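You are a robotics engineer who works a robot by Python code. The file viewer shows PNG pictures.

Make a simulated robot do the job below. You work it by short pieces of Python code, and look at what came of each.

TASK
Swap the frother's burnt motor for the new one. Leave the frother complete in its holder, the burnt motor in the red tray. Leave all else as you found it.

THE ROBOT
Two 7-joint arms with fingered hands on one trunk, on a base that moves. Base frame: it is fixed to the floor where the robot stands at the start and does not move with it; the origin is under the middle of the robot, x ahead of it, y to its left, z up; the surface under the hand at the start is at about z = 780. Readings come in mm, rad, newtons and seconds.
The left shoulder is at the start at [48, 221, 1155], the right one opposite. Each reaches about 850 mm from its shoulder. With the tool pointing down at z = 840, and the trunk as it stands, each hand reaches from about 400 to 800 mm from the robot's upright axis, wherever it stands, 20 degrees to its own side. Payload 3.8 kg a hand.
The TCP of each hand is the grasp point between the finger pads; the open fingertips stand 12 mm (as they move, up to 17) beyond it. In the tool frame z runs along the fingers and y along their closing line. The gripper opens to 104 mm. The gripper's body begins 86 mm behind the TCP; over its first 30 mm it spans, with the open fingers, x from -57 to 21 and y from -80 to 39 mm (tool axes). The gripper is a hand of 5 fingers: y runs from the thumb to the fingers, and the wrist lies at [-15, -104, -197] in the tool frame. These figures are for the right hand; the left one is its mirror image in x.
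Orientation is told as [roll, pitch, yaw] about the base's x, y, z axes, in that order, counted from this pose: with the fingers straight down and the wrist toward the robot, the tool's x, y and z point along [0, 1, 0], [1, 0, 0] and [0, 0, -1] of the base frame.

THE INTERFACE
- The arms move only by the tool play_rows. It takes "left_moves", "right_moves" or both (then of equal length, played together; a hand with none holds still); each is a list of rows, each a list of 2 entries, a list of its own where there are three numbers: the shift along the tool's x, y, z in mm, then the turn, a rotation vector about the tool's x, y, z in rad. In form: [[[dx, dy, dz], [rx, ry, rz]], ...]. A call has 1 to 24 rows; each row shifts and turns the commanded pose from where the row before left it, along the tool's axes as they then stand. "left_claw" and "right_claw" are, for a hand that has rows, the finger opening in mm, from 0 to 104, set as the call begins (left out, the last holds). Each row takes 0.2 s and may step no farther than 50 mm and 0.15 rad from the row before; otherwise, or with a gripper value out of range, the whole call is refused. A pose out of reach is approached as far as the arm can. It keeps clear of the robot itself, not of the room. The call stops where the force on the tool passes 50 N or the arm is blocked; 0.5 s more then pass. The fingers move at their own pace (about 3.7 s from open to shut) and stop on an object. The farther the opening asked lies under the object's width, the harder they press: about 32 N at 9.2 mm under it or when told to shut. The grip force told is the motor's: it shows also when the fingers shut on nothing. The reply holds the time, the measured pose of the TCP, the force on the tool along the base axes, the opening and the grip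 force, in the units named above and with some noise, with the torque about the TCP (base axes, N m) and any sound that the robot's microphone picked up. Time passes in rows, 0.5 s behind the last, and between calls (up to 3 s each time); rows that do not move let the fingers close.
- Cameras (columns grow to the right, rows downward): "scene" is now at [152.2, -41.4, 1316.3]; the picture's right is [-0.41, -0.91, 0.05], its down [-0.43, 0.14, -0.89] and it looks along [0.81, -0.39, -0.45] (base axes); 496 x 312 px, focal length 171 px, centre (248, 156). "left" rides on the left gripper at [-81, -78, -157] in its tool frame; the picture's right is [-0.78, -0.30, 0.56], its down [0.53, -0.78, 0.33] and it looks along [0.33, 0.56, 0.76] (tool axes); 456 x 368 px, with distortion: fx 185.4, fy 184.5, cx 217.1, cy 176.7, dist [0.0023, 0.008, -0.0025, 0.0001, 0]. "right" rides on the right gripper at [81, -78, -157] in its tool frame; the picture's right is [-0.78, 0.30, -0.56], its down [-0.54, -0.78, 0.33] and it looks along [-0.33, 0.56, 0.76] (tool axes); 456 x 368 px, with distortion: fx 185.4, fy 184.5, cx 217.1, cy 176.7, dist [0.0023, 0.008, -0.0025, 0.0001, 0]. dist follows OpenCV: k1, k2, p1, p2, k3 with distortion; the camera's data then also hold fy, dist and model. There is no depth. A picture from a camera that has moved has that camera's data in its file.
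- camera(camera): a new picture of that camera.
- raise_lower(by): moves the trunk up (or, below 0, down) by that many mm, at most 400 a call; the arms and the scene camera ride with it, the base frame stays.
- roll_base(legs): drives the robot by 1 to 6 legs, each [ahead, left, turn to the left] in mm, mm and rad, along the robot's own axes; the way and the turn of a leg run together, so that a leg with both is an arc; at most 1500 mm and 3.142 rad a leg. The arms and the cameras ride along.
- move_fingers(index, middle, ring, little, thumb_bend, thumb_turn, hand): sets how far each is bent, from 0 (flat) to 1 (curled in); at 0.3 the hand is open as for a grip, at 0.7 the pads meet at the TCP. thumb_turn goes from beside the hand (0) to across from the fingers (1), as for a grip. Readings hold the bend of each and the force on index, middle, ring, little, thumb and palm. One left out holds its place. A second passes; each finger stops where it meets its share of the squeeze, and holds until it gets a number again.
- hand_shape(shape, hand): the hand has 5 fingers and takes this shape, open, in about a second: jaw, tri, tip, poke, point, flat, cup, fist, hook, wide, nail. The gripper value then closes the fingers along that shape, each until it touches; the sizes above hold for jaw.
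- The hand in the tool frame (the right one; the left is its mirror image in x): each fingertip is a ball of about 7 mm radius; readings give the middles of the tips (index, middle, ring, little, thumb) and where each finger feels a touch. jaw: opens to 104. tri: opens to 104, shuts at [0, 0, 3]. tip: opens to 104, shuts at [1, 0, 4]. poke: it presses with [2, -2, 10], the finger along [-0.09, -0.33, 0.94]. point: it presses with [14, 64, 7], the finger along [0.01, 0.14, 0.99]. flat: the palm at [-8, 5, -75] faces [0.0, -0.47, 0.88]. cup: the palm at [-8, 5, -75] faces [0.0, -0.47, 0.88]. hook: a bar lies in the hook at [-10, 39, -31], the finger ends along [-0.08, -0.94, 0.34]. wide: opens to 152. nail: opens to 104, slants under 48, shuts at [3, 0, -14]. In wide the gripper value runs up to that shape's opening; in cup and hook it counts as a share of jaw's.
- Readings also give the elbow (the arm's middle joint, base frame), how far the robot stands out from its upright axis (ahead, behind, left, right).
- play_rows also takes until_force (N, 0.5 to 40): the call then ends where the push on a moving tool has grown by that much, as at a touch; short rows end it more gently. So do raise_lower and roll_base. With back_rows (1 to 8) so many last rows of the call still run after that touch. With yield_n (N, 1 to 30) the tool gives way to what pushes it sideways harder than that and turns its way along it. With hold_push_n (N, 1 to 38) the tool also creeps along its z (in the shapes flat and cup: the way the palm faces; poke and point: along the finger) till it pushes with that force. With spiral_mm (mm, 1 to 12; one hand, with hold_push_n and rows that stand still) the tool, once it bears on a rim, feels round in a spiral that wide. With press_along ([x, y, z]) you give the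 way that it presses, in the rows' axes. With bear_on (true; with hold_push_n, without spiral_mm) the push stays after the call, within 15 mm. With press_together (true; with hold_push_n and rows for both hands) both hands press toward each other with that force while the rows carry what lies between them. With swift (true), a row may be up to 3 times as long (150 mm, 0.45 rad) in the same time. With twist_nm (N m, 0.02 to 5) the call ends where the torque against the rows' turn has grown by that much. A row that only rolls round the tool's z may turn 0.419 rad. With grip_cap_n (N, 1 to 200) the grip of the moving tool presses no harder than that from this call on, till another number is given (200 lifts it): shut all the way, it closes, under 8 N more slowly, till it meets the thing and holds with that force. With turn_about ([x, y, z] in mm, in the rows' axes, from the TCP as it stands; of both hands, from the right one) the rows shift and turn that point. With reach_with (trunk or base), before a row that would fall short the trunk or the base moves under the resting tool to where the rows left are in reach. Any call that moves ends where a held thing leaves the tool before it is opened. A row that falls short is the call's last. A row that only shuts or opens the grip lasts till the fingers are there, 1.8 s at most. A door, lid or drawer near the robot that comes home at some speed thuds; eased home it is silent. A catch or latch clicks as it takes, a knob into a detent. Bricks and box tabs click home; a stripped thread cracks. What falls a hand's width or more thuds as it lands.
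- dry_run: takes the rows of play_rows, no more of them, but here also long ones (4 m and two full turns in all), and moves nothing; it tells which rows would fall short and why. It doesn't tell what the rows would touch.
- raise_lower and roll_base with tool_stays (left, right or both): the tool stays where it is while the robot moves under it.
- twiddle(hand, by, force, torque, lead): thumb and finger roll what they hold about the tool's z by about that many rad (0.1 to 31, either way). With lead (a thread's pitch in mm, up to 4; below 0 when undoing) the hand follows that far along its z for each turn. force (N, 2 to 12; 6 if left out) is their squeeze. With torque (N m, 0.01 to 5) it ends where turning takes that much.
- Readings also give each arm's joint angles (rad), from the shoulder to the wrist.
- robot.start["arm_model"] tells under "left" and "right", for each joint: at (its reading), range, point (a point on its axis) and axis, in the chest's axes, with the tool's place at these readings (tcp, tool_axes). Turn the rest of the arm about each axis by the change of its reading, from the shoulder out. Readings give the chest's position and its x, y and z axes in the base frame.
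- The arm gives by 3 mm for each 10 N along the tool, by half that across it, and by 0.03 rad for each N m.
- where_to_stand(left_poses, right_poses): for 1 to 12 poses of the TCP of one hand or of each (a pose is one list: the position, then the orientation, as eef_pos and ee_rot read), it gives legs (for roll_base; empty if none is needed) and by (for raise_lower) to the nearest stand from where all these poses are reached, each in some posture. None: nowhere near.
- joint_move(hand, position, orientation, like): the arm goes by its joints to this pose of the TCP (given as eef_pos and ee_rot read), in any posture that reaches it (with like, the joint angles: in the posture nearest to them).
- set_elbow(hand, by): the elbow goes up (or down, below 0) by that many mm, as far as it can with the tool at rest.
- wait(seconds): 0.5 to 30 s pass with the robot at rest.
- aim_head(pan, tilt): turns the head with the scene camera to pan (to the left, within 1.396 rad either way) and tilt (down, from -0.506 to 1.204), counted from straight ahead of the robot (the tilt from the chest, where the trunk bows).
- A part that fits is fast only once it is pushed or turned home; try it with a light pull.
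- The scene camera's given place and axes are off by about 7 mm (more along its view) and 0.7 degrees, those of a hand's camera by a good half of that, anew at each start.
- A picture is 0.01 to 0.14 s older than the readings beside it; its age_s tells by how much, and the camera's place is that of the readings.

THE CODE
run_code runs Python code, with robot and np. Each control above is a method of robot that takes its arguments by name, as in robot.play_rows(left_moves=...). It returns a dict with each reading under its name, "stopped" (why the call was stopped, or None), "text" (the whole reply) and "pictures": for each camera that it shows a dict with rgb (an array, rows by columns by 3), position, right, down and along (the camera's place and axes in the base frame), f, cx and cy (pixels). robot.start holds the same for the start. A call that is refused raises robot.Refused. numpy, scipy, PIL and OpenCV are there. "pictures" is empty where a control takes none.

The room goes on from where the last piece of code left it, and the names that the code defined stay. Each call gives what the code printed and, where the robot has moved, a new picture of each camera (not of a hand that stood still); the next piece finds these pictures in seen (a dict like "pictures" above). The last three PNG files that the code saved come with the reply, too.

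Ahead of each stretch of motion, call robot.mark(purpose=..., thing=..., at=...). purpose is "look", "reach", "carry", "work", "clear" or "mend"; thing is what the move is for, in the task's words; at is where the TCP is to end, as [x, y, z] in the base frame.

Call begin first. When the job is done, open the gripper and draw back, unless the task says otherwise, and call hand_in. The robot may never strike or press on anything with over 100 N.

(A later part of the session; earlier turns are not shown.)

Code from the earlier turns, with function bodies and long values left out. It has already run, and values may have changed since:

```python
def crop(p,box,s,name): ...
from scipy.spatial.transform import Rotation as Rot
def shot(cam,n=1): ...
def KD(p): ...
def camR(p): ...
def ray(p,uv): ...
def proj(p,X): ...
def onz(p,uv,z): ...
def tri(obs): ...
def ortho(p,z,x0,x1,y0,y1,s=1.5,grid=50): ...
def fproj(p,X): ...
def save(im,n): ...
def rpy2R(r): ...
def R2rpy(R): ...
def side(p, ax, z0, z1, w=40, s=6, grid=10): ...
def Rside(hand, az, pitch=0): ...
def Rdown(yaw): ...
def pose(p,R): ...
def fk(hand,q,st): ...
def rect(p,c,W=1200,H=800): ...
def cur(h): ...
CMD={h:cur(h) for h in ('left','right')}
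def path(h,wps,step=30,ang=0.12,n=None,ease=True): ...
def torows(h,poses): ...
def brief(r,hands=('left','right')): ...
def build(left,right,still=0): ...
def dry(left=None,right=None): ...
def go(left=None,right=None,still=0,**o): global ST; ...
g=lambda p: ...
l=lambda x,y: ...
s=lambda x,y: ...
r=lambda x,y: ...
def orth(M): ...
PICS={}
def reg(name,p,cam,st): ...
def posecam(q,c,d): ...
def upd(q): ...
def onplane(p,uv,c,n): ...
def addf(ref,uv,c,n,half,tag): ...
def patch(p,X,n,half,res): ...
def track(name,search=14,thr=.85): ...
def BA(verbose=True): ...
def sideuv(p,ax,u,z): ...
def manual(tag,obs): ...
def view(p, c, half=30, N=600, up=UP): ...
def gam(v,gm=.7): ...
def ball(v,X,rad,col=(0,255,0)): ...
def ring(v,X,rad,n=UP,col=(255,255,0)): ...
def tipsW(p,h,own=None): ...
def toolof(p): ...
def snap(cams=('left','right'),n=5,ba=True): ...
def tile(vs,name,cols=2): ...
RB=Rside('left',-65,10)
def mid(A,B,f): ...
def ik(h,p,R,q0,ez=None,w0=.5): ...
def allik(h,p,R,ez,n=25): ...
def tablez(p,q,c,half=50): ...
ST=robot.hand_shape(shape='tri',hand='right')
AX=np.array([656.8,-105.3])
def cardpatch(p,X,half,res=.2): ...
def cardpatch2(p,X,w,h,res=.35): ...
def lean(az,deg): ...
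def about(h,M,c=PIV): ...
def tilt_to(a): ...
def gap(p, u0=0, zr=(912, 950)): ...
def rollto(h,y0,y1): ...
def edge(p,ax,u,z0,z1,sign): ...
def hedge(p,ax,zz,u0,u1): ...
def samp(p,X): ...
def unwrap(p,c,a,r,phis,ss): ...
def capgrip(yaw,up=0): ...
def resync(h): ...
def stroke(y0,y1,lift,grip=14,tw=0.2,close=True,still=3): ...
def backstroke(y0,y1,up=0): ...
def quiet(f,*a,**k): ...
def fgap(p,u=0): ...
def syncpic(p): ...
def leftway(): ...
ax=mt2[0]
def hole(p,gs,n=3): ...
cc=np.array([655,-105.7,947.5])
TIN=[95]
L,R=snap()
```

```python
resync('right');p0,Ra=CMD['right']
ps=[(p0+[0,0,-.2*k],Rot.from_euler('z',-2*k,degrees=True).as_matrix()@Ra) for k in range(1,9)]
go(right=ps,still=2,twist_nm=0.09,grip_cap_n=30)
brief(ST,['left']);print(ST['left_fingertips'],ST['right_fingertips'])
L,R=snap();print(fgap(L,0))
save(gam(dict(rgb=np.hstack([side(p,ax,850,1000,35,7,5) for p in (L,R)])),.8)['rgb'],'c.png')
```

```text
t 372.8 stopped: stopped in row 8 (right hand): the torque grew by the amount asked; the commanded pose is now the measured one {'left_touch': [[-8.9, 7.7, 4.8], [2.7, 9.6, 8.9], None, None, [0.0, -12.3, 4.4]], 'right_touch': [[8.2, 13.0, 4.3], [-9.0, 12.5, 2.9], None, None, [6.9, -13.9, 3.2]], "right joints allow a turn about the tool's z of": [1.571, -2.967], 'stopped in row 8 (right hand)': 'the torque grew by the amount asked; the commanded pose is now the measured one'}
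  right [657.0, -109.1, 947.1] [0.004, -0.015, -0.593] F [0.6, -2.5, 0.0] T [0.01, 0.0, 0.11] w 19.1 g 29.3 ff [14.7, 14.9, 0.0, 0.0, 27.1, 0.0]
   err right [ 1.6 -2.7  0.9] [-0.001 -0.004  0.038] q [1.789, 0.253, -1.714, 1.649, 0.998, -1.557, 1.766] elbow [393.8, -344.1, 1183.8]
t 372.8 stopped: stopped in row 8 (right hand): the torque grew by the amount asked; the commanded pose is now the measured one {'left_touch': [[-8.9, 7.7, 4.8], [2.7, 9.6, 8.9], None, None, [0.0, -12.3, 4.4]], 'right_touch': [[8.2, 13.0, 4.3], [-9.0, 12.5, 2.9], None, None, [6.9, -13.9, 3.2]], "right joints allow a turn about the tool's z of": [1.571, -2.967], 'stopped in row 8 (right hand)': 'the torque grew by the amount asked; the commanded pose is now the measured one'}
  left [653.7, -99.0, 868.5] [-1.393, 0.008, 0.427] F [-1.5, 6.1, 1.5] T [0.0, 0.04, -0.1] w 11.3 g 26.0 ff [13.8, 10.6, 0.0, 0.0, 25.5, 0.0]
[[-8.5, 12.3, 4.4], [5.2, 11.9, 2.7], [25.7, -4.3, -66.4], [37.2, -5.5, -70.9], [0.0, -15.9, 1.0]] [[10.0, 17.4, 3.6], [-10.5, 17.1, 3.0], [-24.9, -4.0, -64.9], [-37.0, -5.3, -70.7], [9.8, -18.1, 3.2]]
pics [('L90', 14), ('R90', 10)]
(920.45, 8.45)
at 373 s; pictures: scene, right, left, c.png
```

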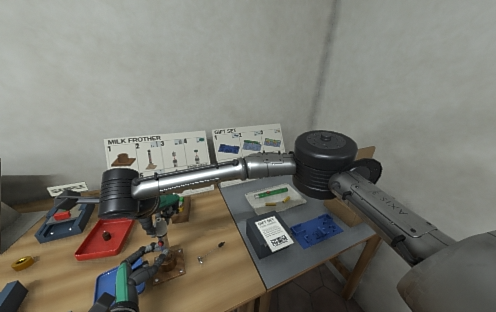

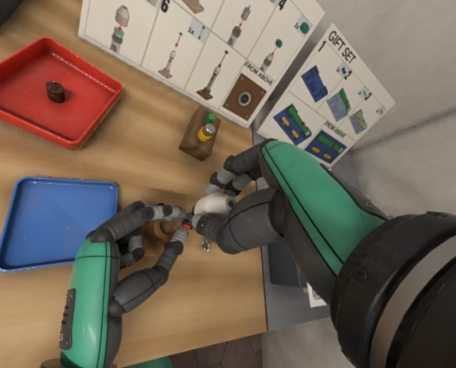

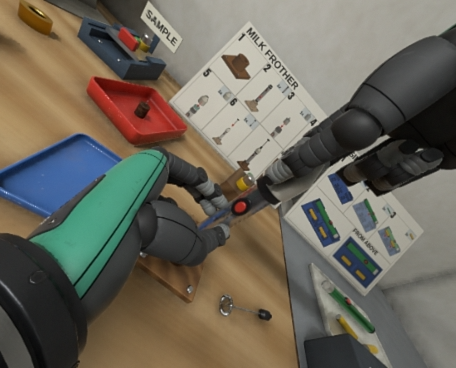

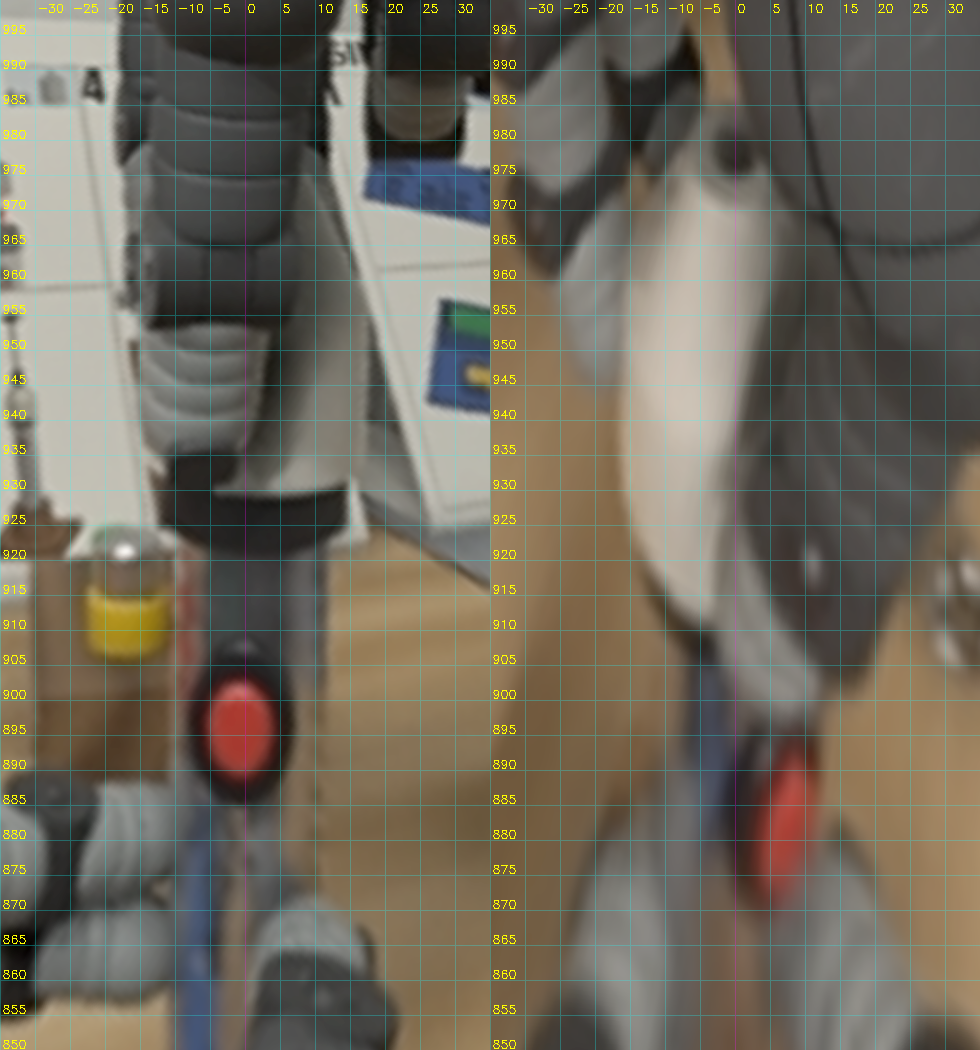

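```python
go(left=[],right=[],still=1,left_claw=30,grip_cap_n=13);resync('left');resync('right');print(ST['right_fingertips'])
p0,Ra=CMD['right']
go(right=path('right',[([656.5,-106.5,p0[2]-.5],Rdown(2))],n=6),left=path('left',[([655.5,-102.8,867.8],RB)],n=3))
L,R=snap();T=tipsW(L,'left');print(T[[0,1,4]],(T[0]+T[1]+2*T[4])/4,hole(R,[656,-106,975.3]))
save(gam(dict(rgb=np.hstack([side(p,AX,820,1000,35,6,5) for p in (L,R)])),.8)['rgb'],'c.png')
```

```text
t 374.9 stopped: None {'left_mean force': [-2.24, 3.14, 0.21], 'right_mean force': [1.41, 0.19, 1.18], 'right_touch': [[4.4, 11.6, 4.7], [-8.3, 16.2, 3.4], None, None, [-2.2, -15.2, 3.2]], "left joints allow a turn about the tool's z of": [0.349, -2.618], "right joints allow a turn about the tool's z of": [1.571, -2.967]}
  left [654.0, -98.8, 868.1] [-1.394, 0.006, 0.429] F [0.0, 0.4, -0.3] T [-0.01, 0.0, -0.01] w 31.1 g 0.1 ff [0.1, 0.0, 0.1, 0.0, 0.1, 0.1]
  right [657.0, -106.4, 947.4] [0.003, -0.013, -0.597] F [1.4, 1.8, 2.4] T [0.02, -0.05, -0.01] w 21.7 g 12.9 ff [6.6, 8.9, 0.0, 0.0, 13.5, 0.0]
   err left [-3.7  3.3  0.5] [-0.002  0.007 -0.011] q [0.03, 0.333, -0.518, 1.951, -0.707, -0.45, 2.419] elbow [256.5, 285.9, 876.7]
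   err right [0.  2.7 0.3] [ 0.     0.002 -0.004] q [1.789, 0.25, -1.712, 1.648, 0.998, -1.56, 1.772] elbow [391.5, -345.0, 1178.4]
[[8.5, 15.5, 3.4], [-7.6, 19.9, 4.6], [-24.9, -4.0, -64.9], [-37.0, -5.3, -70.7], [-1.3, -19.7, 2.9]]
t 376.6 stopped: None {'right_touch': [[6.1, 12.4, 3.1], [-7.0, 15.8, 3.7], None, None, [-0.9, -15.3, 2.7]], "left joints allow a turn about the tool's z of": [0.175, -2.618], "right joints allow a turn about the tool's z of": [2.094, -2.269]}
  left [656.3, -104.7, 868.2] [-1.394, 0.005, 0.439] F [0.3, -0.8, 1.3] T [-0.01, -0.03, -0.04] w 31.1 g 0.3 ff [0.0, 0.0, 0.0, 0.0, 0.0, 0.0]
  right [656.0, -108.0, 946.6] [0.0, -0.002, 0.038] F [0.0, 1.1, 2.9] T [0.02, -0.01, -0.06] w 23.0 g 13.3 ff [5.6, 9.7, 0.0, 0.0, 13.3, 0.0]
   err left [ 0.8 -1.9  0.4] [-0.     0.005  0.003] q [0.037, 0.302, -0.524, 1.937, -0.728, -0.459, 2.412] elbow [256.0, 273.3, 874.2]
   err right [-0.5 -1.5 -0.3] [ 0.    -0.002  0.003] q [1.785, 0.457, -1.707, 1.773, 1.031, -1.15, 1.175] elbow [364.9, -394.3, 1181.2]
pics [('L91', 13), ('R91', 13)]
[[ 678.66510763 -101.06289206  876.66114696]
 [ 677.48255198  -98.01241113  859.46591134]
 [ 637.72448818 -118.18004543  868.76122678]] [ 657.89915899 -108.85884851  868.41237796] [ 660.04595892 -109.6230629   975.3       ]
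at 377 s; pictures: scene, right, left, c.png
```

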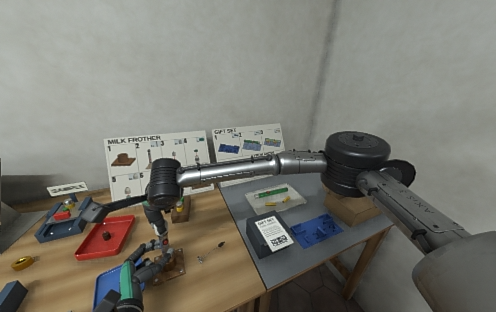

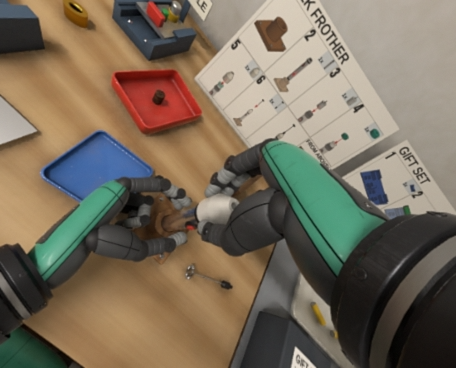

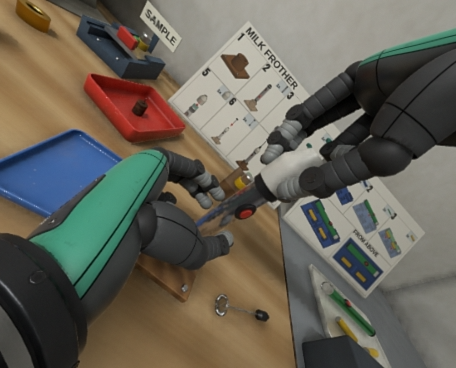

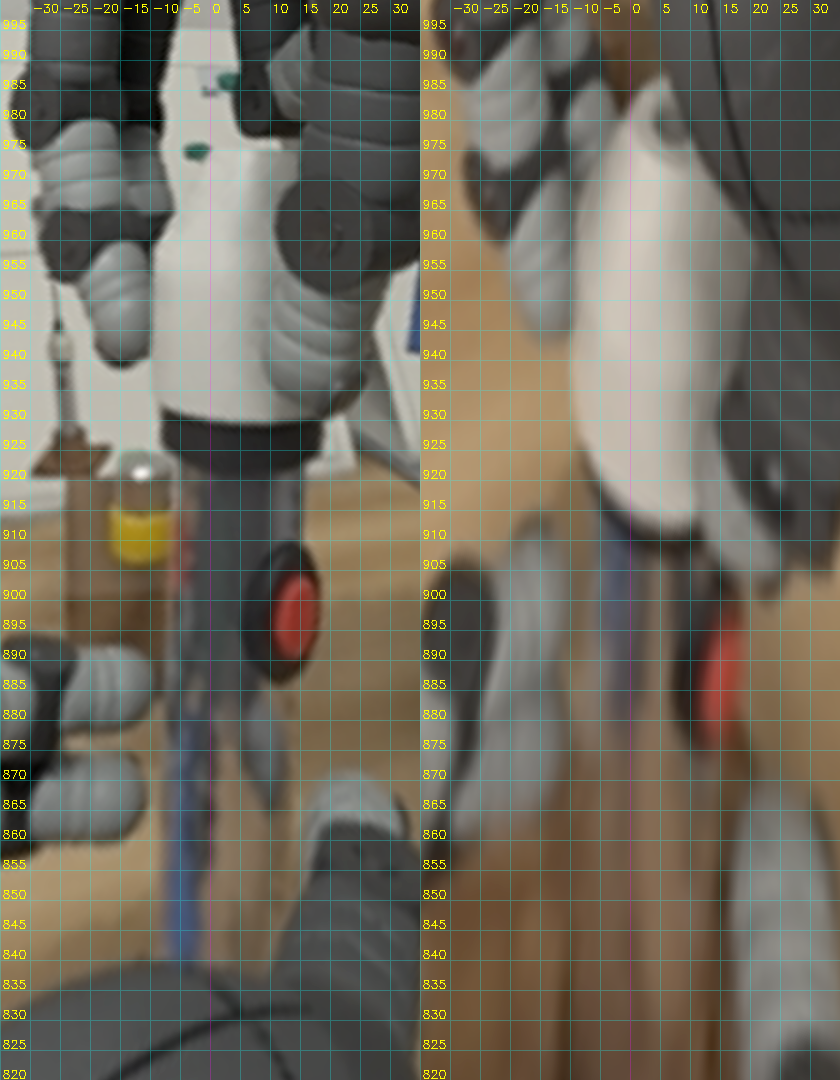

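```python
go(right=path('right',[(CMD['right'][0]+[-.7,5,0],Rdown(-2))],n=2),left=path('left',[(CMD['left'][0]+[-.6,2.5,0],RB)],n=2),still=6,left_claw=0,grip_cap_n=15);print(ST['left_fingertips'])
robot.mark(purpose='clear',thing="frother's nose cap",at=[657,-106,995])
go(right=[],still=1,right_claw=44);resync('right');resync('left')
L,R=snap();print(fgap(L,0),hole(R,[657,-106,975.3]))
save(gam(dict(rgb=np.hstack([side(p,AX,820,1000,35,6,5) for p in (L,R,PICS['L11'])])),.8)['rgb'],'c.png')
save(np.hstack([ortho(p,788,570,660,-295,-165,5,10) for p in (PICS['R79'],PICS['L73'])]),'a.png')
```

```text
t 378.4 stopped: None {'left_mean force': [-0.61, -0.29, -0.04], 'left_touch': [[-8.9, 11.1, 4.2], [8.9, 11.5, 4.0], None, None, [-0.8, -11.0, 3.8]], 'right_mean force': [0.92, 0.48, 2.84], 'right_touch': [[6.3, 12.3, 3.9], [-8.8, 15.8, 3.1], None, None, [-0.8, -15.3, 2.9]], "left joints allow a turn about the tool's z of": [0.175, -2.618], "right joints allow a turn about the tool's z of": [2.094, -2.443]}
  left [654.6, -102.1, 868.8] [-1.394, 0.003, 0.436] F [-1.3, -0.9, 0.7] T [0.01, -0.03, 0.0] w 18.5 g 14.8 ff [5.4, 6.2, 0.0, 0.1, 13.2, 0.0]
  right [656.0, -103.3, 946.4] [0.002, 0.002, -0.031] F [1.0, 1.0, 2.6] T [0.0, -0.08, 0.07] w 21.5 g 14.8 ff [5.9, 10.3, 0.1, 0.0, 14.5, 0.1]
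   err left [-0.3 -1.8  1. ] [ 0.001  0.004 -0.   ] q [0.03, 0.309, -0.52, 1.946, -0.724, -0.456, 2.412] elbow [254.8, 276.1, 877.1]
   err right [ 0.2 -1.8 -0.5] [0.002 0.002 0.004] q [1.785, 0.424, -1.703, 1.763, 1.018, -1.204, 1.251] elbow [368.7, -386.1, 1179.9]
[[-8.2, 16.6, 3.1], [9.5, 16.6, 3.8], [25.4, -7.0, -62.7], [36.0, -8.5, -67.9], [0.3, -16.0, 3.3]]
t 380.2 stopped: None {'left_mean force': [-0.47, -0.54, 0.0], 'left_touch': [[-8.0, 10.8, 4.1], [8.6, 10.9, 4.7], None, None, [-0.3, -11.2, 3.4]], 'right_mean force': [0.59, 0.3, 1.04], "right joints allow a turn about the tool's z of": [2.094, -2.443]}
  right [654.5, -103.2, 945.0] [0.001, 0.004, -0.034] F [0.0, 1.0, 0.2] T [-0.01, -0.01, 0.0] w 43.5 g 0.1 ff [0.1, 0.0, 0.1, 0.0, 0.1, 0.1]
   err right [-1.3 -1.7 -1.9] [0.001 0.004 0.001] q [1.784, 0.422, -1.705, 1.761, 1.019, -1.206, 1.255] elbow [369.9, -388.1, 1178.9]
pics [('L92', 11), ('R92', 14)]
(919.4, 9.15) [ 654.76539565 -108.30602666  975.3       ]
at 380 s; pictures: scene, right, left, c.png, a.png
```

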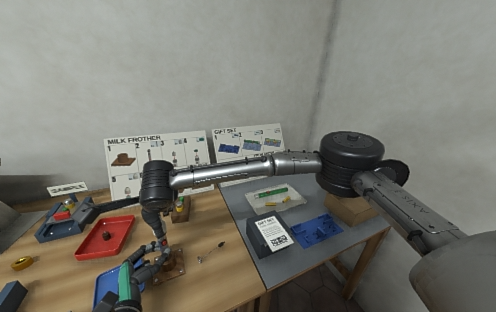

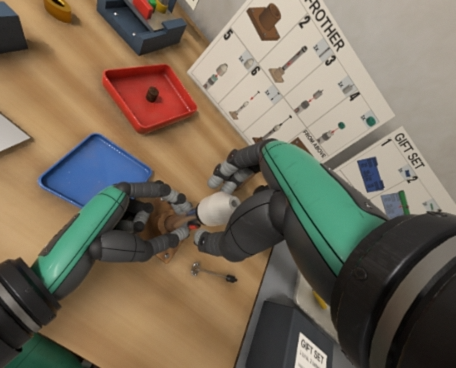

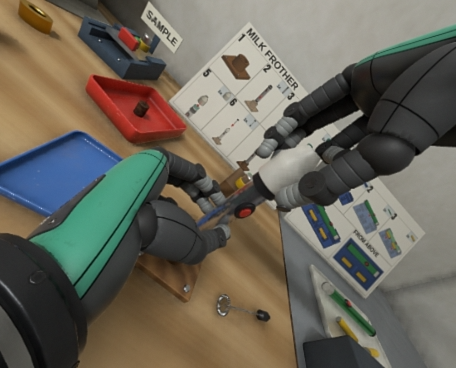

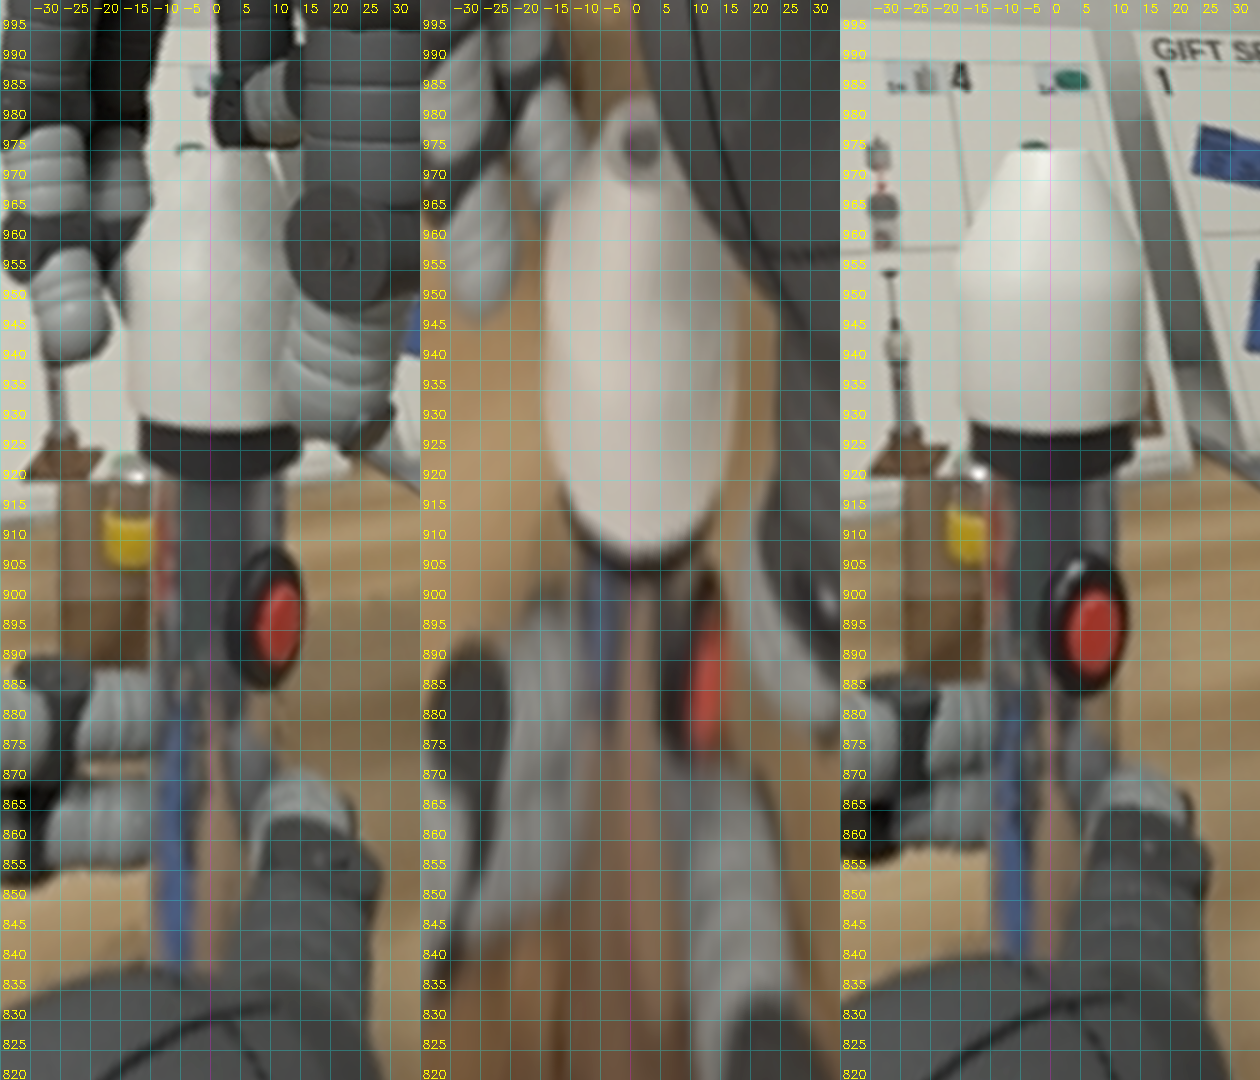

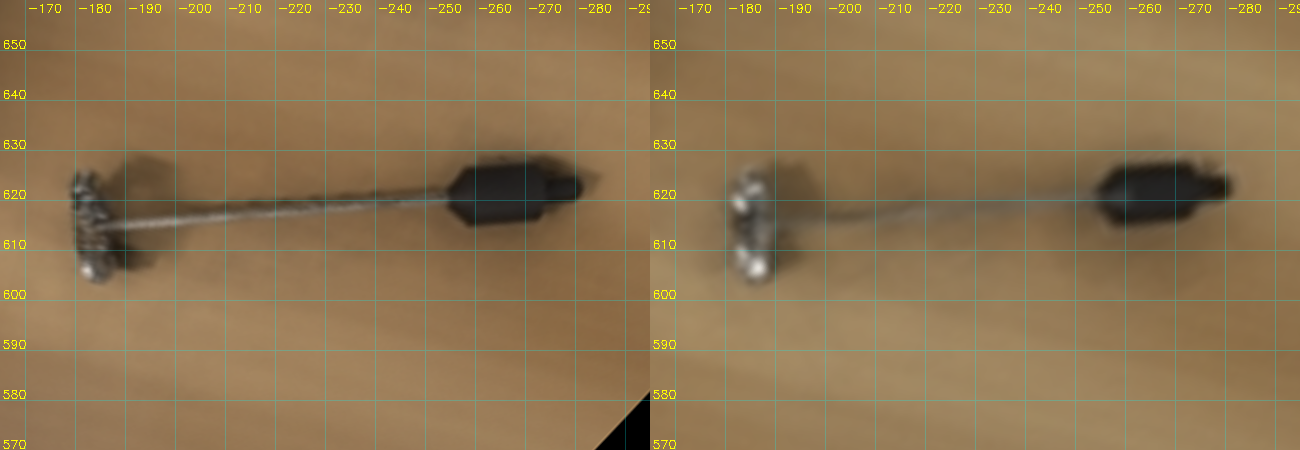

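```python
WH=np.array([621.3,-265.7,786.3]);RL2=Rside('right',94.5,101)
robot.mark(purpose='reach',thing="frother's whisk",at=[621,-265,792])
r0=CMD['right'][0]
go(right=path('right',[(r0+[0,0,48],Rdown(-2)),([648,-150,998],mid(Rdown(-2),RL2,.2)),([626,-250,930],mid(Rdown(-2),RL2,.85)),([621.3,-264.5,865],RL2)],step=22))
ST=robot.hand_shape(shape='tip',hand='right')
go(right=path('right',[([621.3,-264.8,808],RL2)],n=10),right_claw=24)
print(ST['right_fingertips'])
L,R=snap();T=tipsW(R,'right');print(T[[0,4]],T[[0,4]].mean(0))
vs=[]
for p in (L,R):
    v=gam(view(p,WH+[0,0,8],35,650));ball(v,WH,.5);[ball(v,T[i],7) for i in (0,4)];vs.append(v)
tile(vs,'a.png')
```

```text
t 384.1 stopped: None {'left_touch': [[-7.4, 11.2, 3.3], [8.4, 11.3, 4.9], None, None, [-0.1, -10.8, 3.9]], "right joints allow a turn about the tool's z of": [2.443, -3.316]}
  right [623.0, -263.8, 866.5] [-0.192, -0.006, 0.082] F [0.0, 1.3, -0.5] T [0.01, -0.02, 0.0] w 43.5 g 0.0 ff [0.0, 0.0, 0.0, 0.1, 0.0, 0.1]
   err right [1.7 0.7 1.5] [ 0.    -0.006  0.003] q [1.702, 0.822, -1.859, 1.927, 0.794, -1.021, 0.993] elbow [286.2, -467.7, 1154.3]
t 387.6 stopped: None {'left_touch': [[-8.1, 11.0, 4.2], [8.9, 11.3, 3.7], None, None, [0.4, -11.4, 3.8]], "right joints allow a turn about the tool's z of": [2.443, -3.316]}
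  right [621.8, -264.8, 808.9] [-0.191, -0.007, 0.078] F [-0.5, -1.1, -0.4] T [0.03, -0.02, -0.02] w 24.7 g 0.0 ff [0.0, 0.0, 0.0, 0.0, 0.0, 0.1]
   err right [0.5 0.  0.9] [ 0.002 -0.007 -0.001] q [1.599, 0.777, -1.909, 1.848, 0.661, -0.946, 1.075] elbow [294.6, -461.9, 1130.1]
[[0.0, 18.0, 4.0], [-8.9, -4.8, -47.2], [-24.8, -6.9, -56.7], [-36.3, -8.3, -60.9], [0.3, -20.6, 2.8]]
pics [('L93', 15), ('R93', 11)]
[[ 639.52652783 -263.2195972   805.02271769]
 [ 601.00192063 -265.78453913  805.89776798]] [ 620.26422423 -264.50206817  805.46024284]
at 388 s; pictures: scene, right, a.png
```

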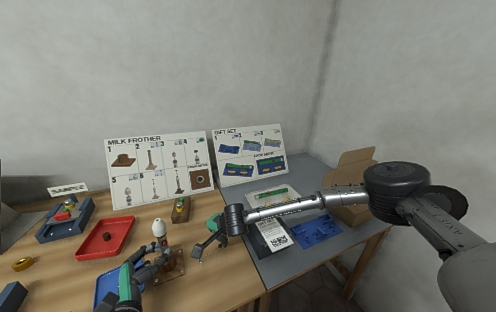

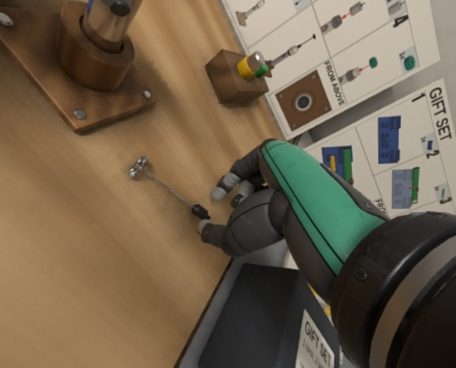

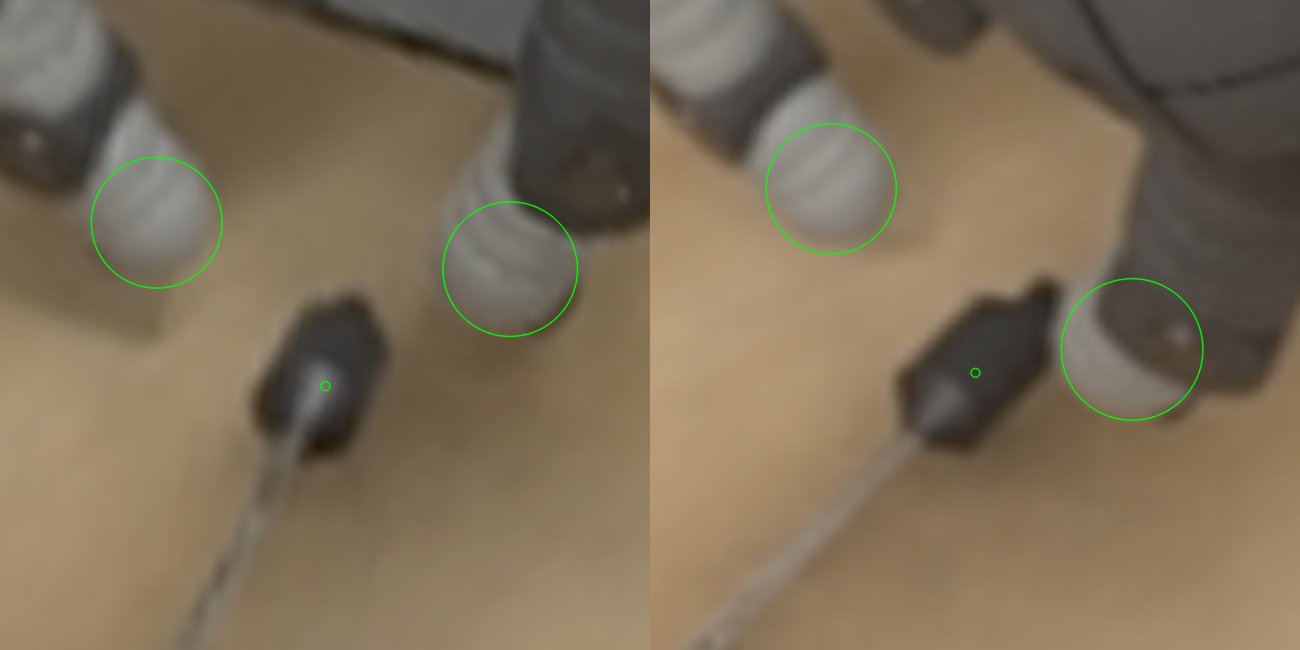

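```python
r0=CMD['right'][0]+[1.3,-0.8,0];RL3=lean(184.5,1.2)@RL2
go(right=[(np.r_[r0[:2],z],RL3) for z in (805,801,798,796,794.5,793.5,792.5,791.7,791,790.3,789.6,789)],until_force=1.8,right_claw=19)
print(ST['right_fingertips'])
L,R=snap();T=tipsW(R,'right');print(T[[0,4]],T[[0,4]].mean(0))
vs=[]
for p in (L,R):
    v=gam(view(p,WH+[0,0,3],30,650));ball(v,T[[0,4]].mean(0),.5);[ball(v,T[i],7) for i in (0,4)];vs.append(v)
tile(vs,'a.png')
```

```text
t 389.7 stopped: stopped in row 8 (right hand): the force on the tool changed by as much as was asked; the commanded pose now lies on the row's line, as far along as the tool got {'left_touch': [[-8.5, 11.3, 4.1], [9.2, 12.0, 4.7], None, None, [0.1, -10.7, 4.0]], 'right_touch': [None, None, None, None, [2.7, -21.3, 12.0]], "right joints allow a turn about the tool's z of": [2.443, -0.524], 'stopped in row 8 (right hand)': "the force on the tool changed by as much as was asked; the commanded pose now lies on the row's line, as far along as the tool got"}
  right [623.9, -266.2, 792.9] [-0.19, -0.016, 0.078] F [0.5, 0.4, 1.6] T [0.03, 0.03, 0.0] w 17.7 g 0.2 ff [0.0, 0.0, 0.0, 0.0, 1.1, 0.1]
   err right [ 1.3 -0.6  3.9] [ 0.002  0.005 -0.001] q [1.56, 0.768, -1.911, 1.822, 0.609, -0.92, 1.098] elbow [296.7, -462.3, 1120.3]
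[[-0.3, 16.1, 3.6], [-8.9, -4.8, -47.2], [-24.8, -6.9, -56.7], [-35.5, -8.6, -62.0], [-0.2, -17.4, 3.2]]
pics [('L94', 15), ('R94', 10)]
[[ 639.46900435 -265.1073341   789.65807504]
 [ 606.06075295 -267.61040416  789.4498002 ]] [ 622.76487865 -266.35886913  789.55393762]
at 390 s; pictures: scene, right, a.png
```

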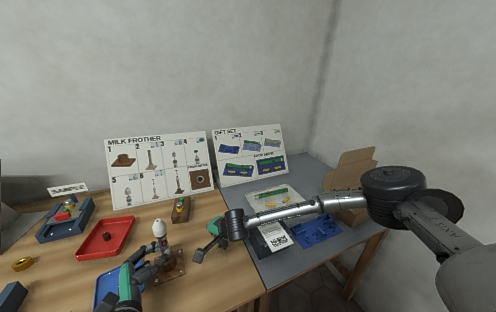

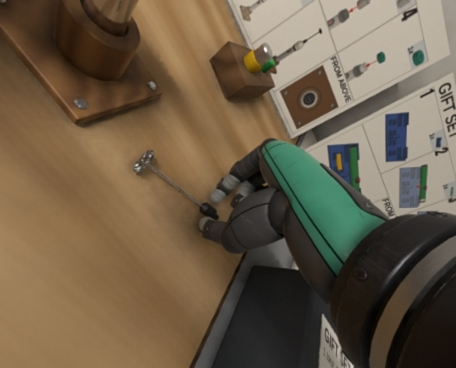

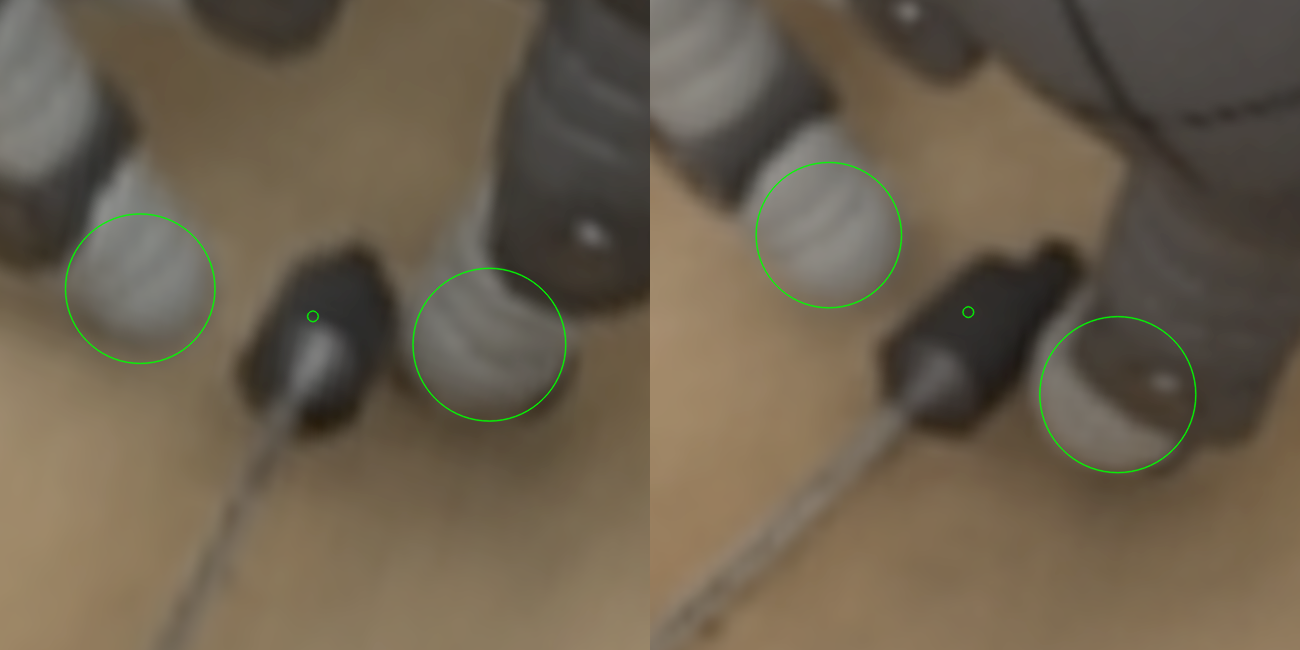

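```python
go(right=path('right',[(CMD['right'][0]+[-.8,.3,0],None)],n=1),still=7,right_claw=0,grip_cap_n=10,hold_push_n=2.5)
print(ST['right_fingertips'])
L,R=snap();T=tipsW(R,'right');print(T[[0,4]],T[[0,4]].mean(0))
vs=[]
for p in (L,R):
    v=gam(view(p,WH+[0,0,3],30,650));ball(v,T[[0,4]].mean(0),.5);[ball(v,T[i],7) for i in (0,4)];vs.append(v)
tile(vs,'a.png')
```

```text
t 392.7 stopped: None {'left_mean force': [0.43, 0.22, 0.12], 'left_touch': [[-9.0, 11.8, 3.3], [9.3, 10.4, 4.8], None, None, [-0.3, -11.2, 4.0]], 'right_mean force': [-0.37, -0.19, 2.69], 'right_touch': [[0.8, 4.0, 4.8], None, None, None, [0.1, -6.9, 5.3]], "right joints allow a turn about the tool's z of": [2.443, -0.524]}
  right [623.4, -266.0, 792.6] [-0.19, -0.019, 0.081] F [-0.7, 0.8, 2.4] T [0.03, 0.01, -0.01] w 8.4 g 9.6 ff [8.8, 0.0, 0.0, 0.0, 9.5, 0.0]
   err right [ 0.3 -0.1 -0.3] [ 0.    -0.003  0.003] q [1.557, 0.77, -1.911, 1.824, 0.606, -0.922, 1.1] elbow [292.8, -460.1, 1118.8]
[[0.6, 8.5, 3.6], [-8.7, -1.5, -58.0], [-25.4, -5.1, -64.4], [-37.0, -4.2, -71.5], [0.0, -11.9, 3.1]]
pics [('L95', 15), ('R95', 10)]
[[ 631.2831247  -264.71201107  788.95842006]
 [ 610.98103592 -266.84512163  789.17062441]] [ 621.13208031 -265.77856635  789.06452224]
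at 393 s; pictures: scene, right, a.png
```

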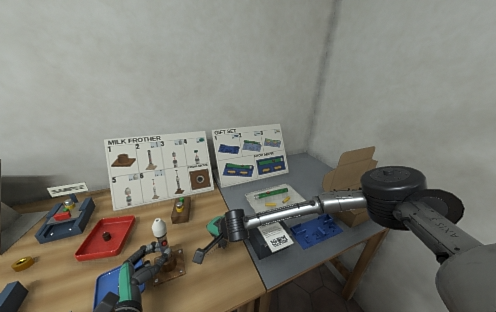

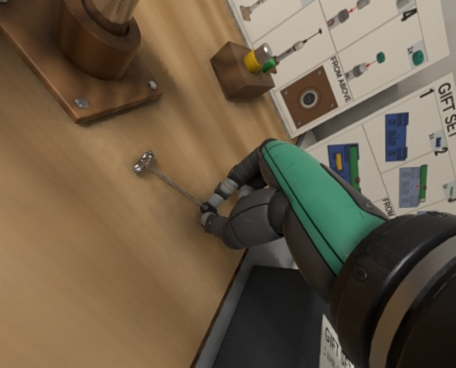

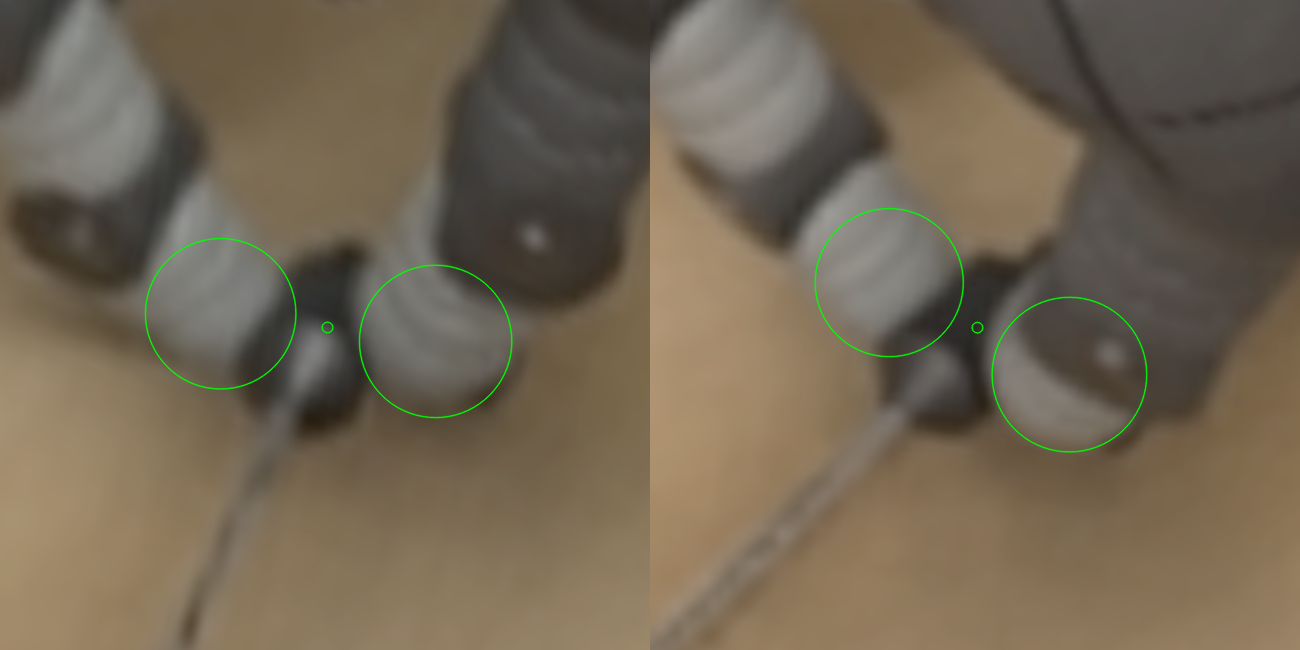

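```python
robot.mark(purpose='carry',thing="frother's whisk",at=[655,-113,1000])
syncpic(R);r0=CMD['right'][0]
go(right=path('right',[(r0+[0,0,30],None)],n=5),grip_cap_n=12)
print(ST['right_fingertips'])
def wpath(az,z=1002):
    Rw=Rside('right',az,15);R0_=CMD['right'][1];t=np.array([654.8,-108.3,z])-Rw@[.5,-1.5,5.8]
    return path('right',[([622,-255,900],mid(R0_,Rw,.25)),([634,-195,985],mid(R0_,Rw,.75)),(t+[-6,-25,8],mid(R0_,Rw,.97)),(t,Rw)],step=22,ang=.105),Rw,t
for az in (65,80,95,110):
    pp,Rw,t=wpath(az);print(az,len(pp));dry(right=(pp+[(t-[0,0,25],Rw)])[-24:])
L,R=snap();c=CMD['right'][0]+RL3@[35,0,-5]
tile([gam(view(p,c,70,600)) for p in (L,R)],'a.png')
```

```text
t 393.8 stopped: stopped in row 4 (right hand): the held thing left the tool; the commanded pose is now the measured one {'left_touch': [[-9.3, 10.9, 4.1], [9.7, 11.2, 4.8], None, None, [-0.5, -12.1, 4.5]], "right joints allow a turn about the tool's z of": [2.443, -3.316], 'stopped in row 4 (right hand)': 'the held thing left the tool; the commanded pose is now the measured one'}
  right [621.8, -267.0, 816.5] [-0.19, -0.018, 0.083] F [-0.2, -0.8, 0.2] T [-0.05, 0.0, 0.02] w 0.1 g 0.0 ff [0.0, 0.1, 0.0, 0.1, 0.0, 0.0]
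   err right [-1.1 -1.5 -6. ] [0.    0.001 0.002] q [1.593, 0.794, -1.888, 1.869, 0.653, -0.956, 1.068] elbow [291.5, -465.3, 1127.3]
[[1.4, 5.1, 4.4], [-8.4, -4.5, -48.0], [-25.1, -8.1, -56.1], [-35.7, -7.7, -61.6], [-0.1, -7.8, 2.9]]
65 19
every row is in reach
right fingertips at the last pose, as now bent (base frame): [[660.0, -110.0, 978.0], [629.0, -154.0, 982.0], [622.0, -164.0, 967.0], [617.0, -172.0, 958.0], [647.0, -106.0, 976.0]]
80 19
every row is in reach
right fingertips at the last pose, as now bent (base frame): [[661.0, -109.0, 978.0], [643.0, -159.0, 982.0], [638.0, -171.0, 968.0], [635.0, -179.0, 959.0], [648.0, -108.0, 976.0]]
95 19
every row is in reach
right fingertips at the last pose, as now bent (base frame): [[661.0, -107.0, 978.0], [657.0, -160.0, 982.0], [655.0, -173.0, 968.0], [655.0, -182.0, 959.0], [648.0, -110.0, 977.0]]
110 19
every row is in reach
right fingertips at the last pose, as now bent (base frame): [[661.0, -106.0, 978.0], [671.0, -158.0, 982.0], [672.0, -171.0, 968.0], [674.0, -179.0, 959.0], [650.0, -111.0, 977.0]]
pics [('L96', 15), ('R96', 11)]
at 394 s; pictures: scene, right, a.png
```

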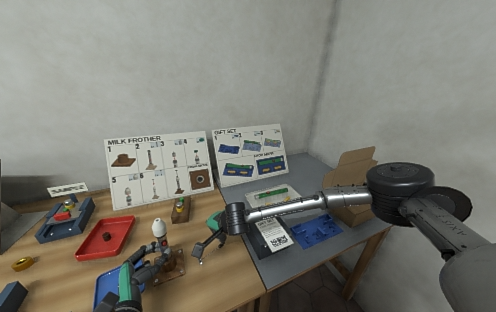

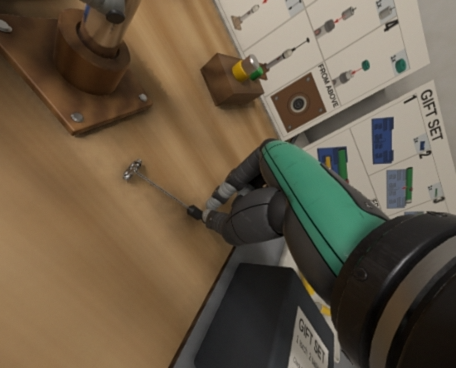

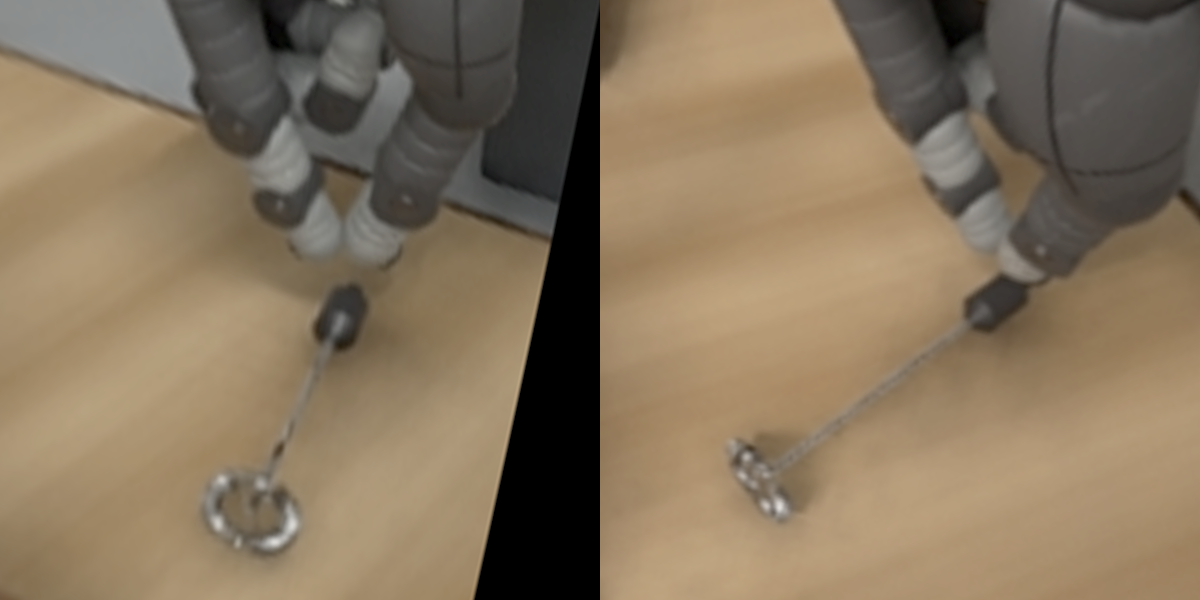

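```python
robot.mark(purpose='mend',thing="frother's whisk",at=[621,-268,775])
ST=robot.hand_shape(shape='nail',hand='right');resync('right')
RL4=Rside('right',94.5,95)
go(right=path('right',[([621.3,-266.5,800],RL4)],n=6),still=4,right_claw=22)
print(ST['right_fingertips'],ST['right_bend'])
L,R=snap();T=tipsW(R,'right');print(T[[0,4]],T[[0,4]].mean(0))
vs=[]
for p in (L,R):
    v=gam(view(p,WH+[0,0,25],50,650));ball(v,WH,.5);[ball(v,T[i],7) for i in (0,1,4)];vs.append(v)
tile(vs,'a.png')
save(np.hstack([ortho(p,786.8,590,650,-295,-230,10,10) for p in (PICS['R96'],PICS['L96'])]),'b.png')
```

```text
t 397.2 stopped: None {'left_mean force': [0.18, -0.15, 0.0], 'left_touch': [[-9.3, 10.5, 3.4], [8.7, 10.8, 5.3], None, None, [0.5, -11.3, 4.3]], 'right_mean force': [-0.07, -0.02, 0.08], "right joints allow a turn about the tool's z of": [2.618, -0.524]}
  right [623.4, -265.7, 799.2] [-0.087, 0.001, 0.08] F [-1.0, 0.0, -0.1] T [0.03, 0.01, 0.02] w 22.1 g 0.1 ff [0.0, 0.0, 0.0, 0.0, 0.0, 0.1]
   err right [ 2.1  0.8 -0.8] [0.    0.001 0.001] q [1.555, 0.815, -1.874, 1.815, 0.723, -0.84, 1.037] elbow [283.9, -465.4, 1119.8]
[[2.9, 17.4, -14.4], [-7.9, -3.2, -48.4], [-24.7, -7.5, -55.9], [-35.7, -7.7, -61.6], [2.0, -18.9, -14.8]] [0.72, 0.93, 0.95, 0.96, 0.5, 1.0]
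pics [('L97', 15), ('R97', 9)]
[[ 638.52909739 -259.0130071   813.14368906]
 [ 602.41115743 -262.73992745  813.65796311]] [ 620.47012741 -260.87646727  813.40082609]
at 397 s; pictures: scene, right, a.png, b.png
```

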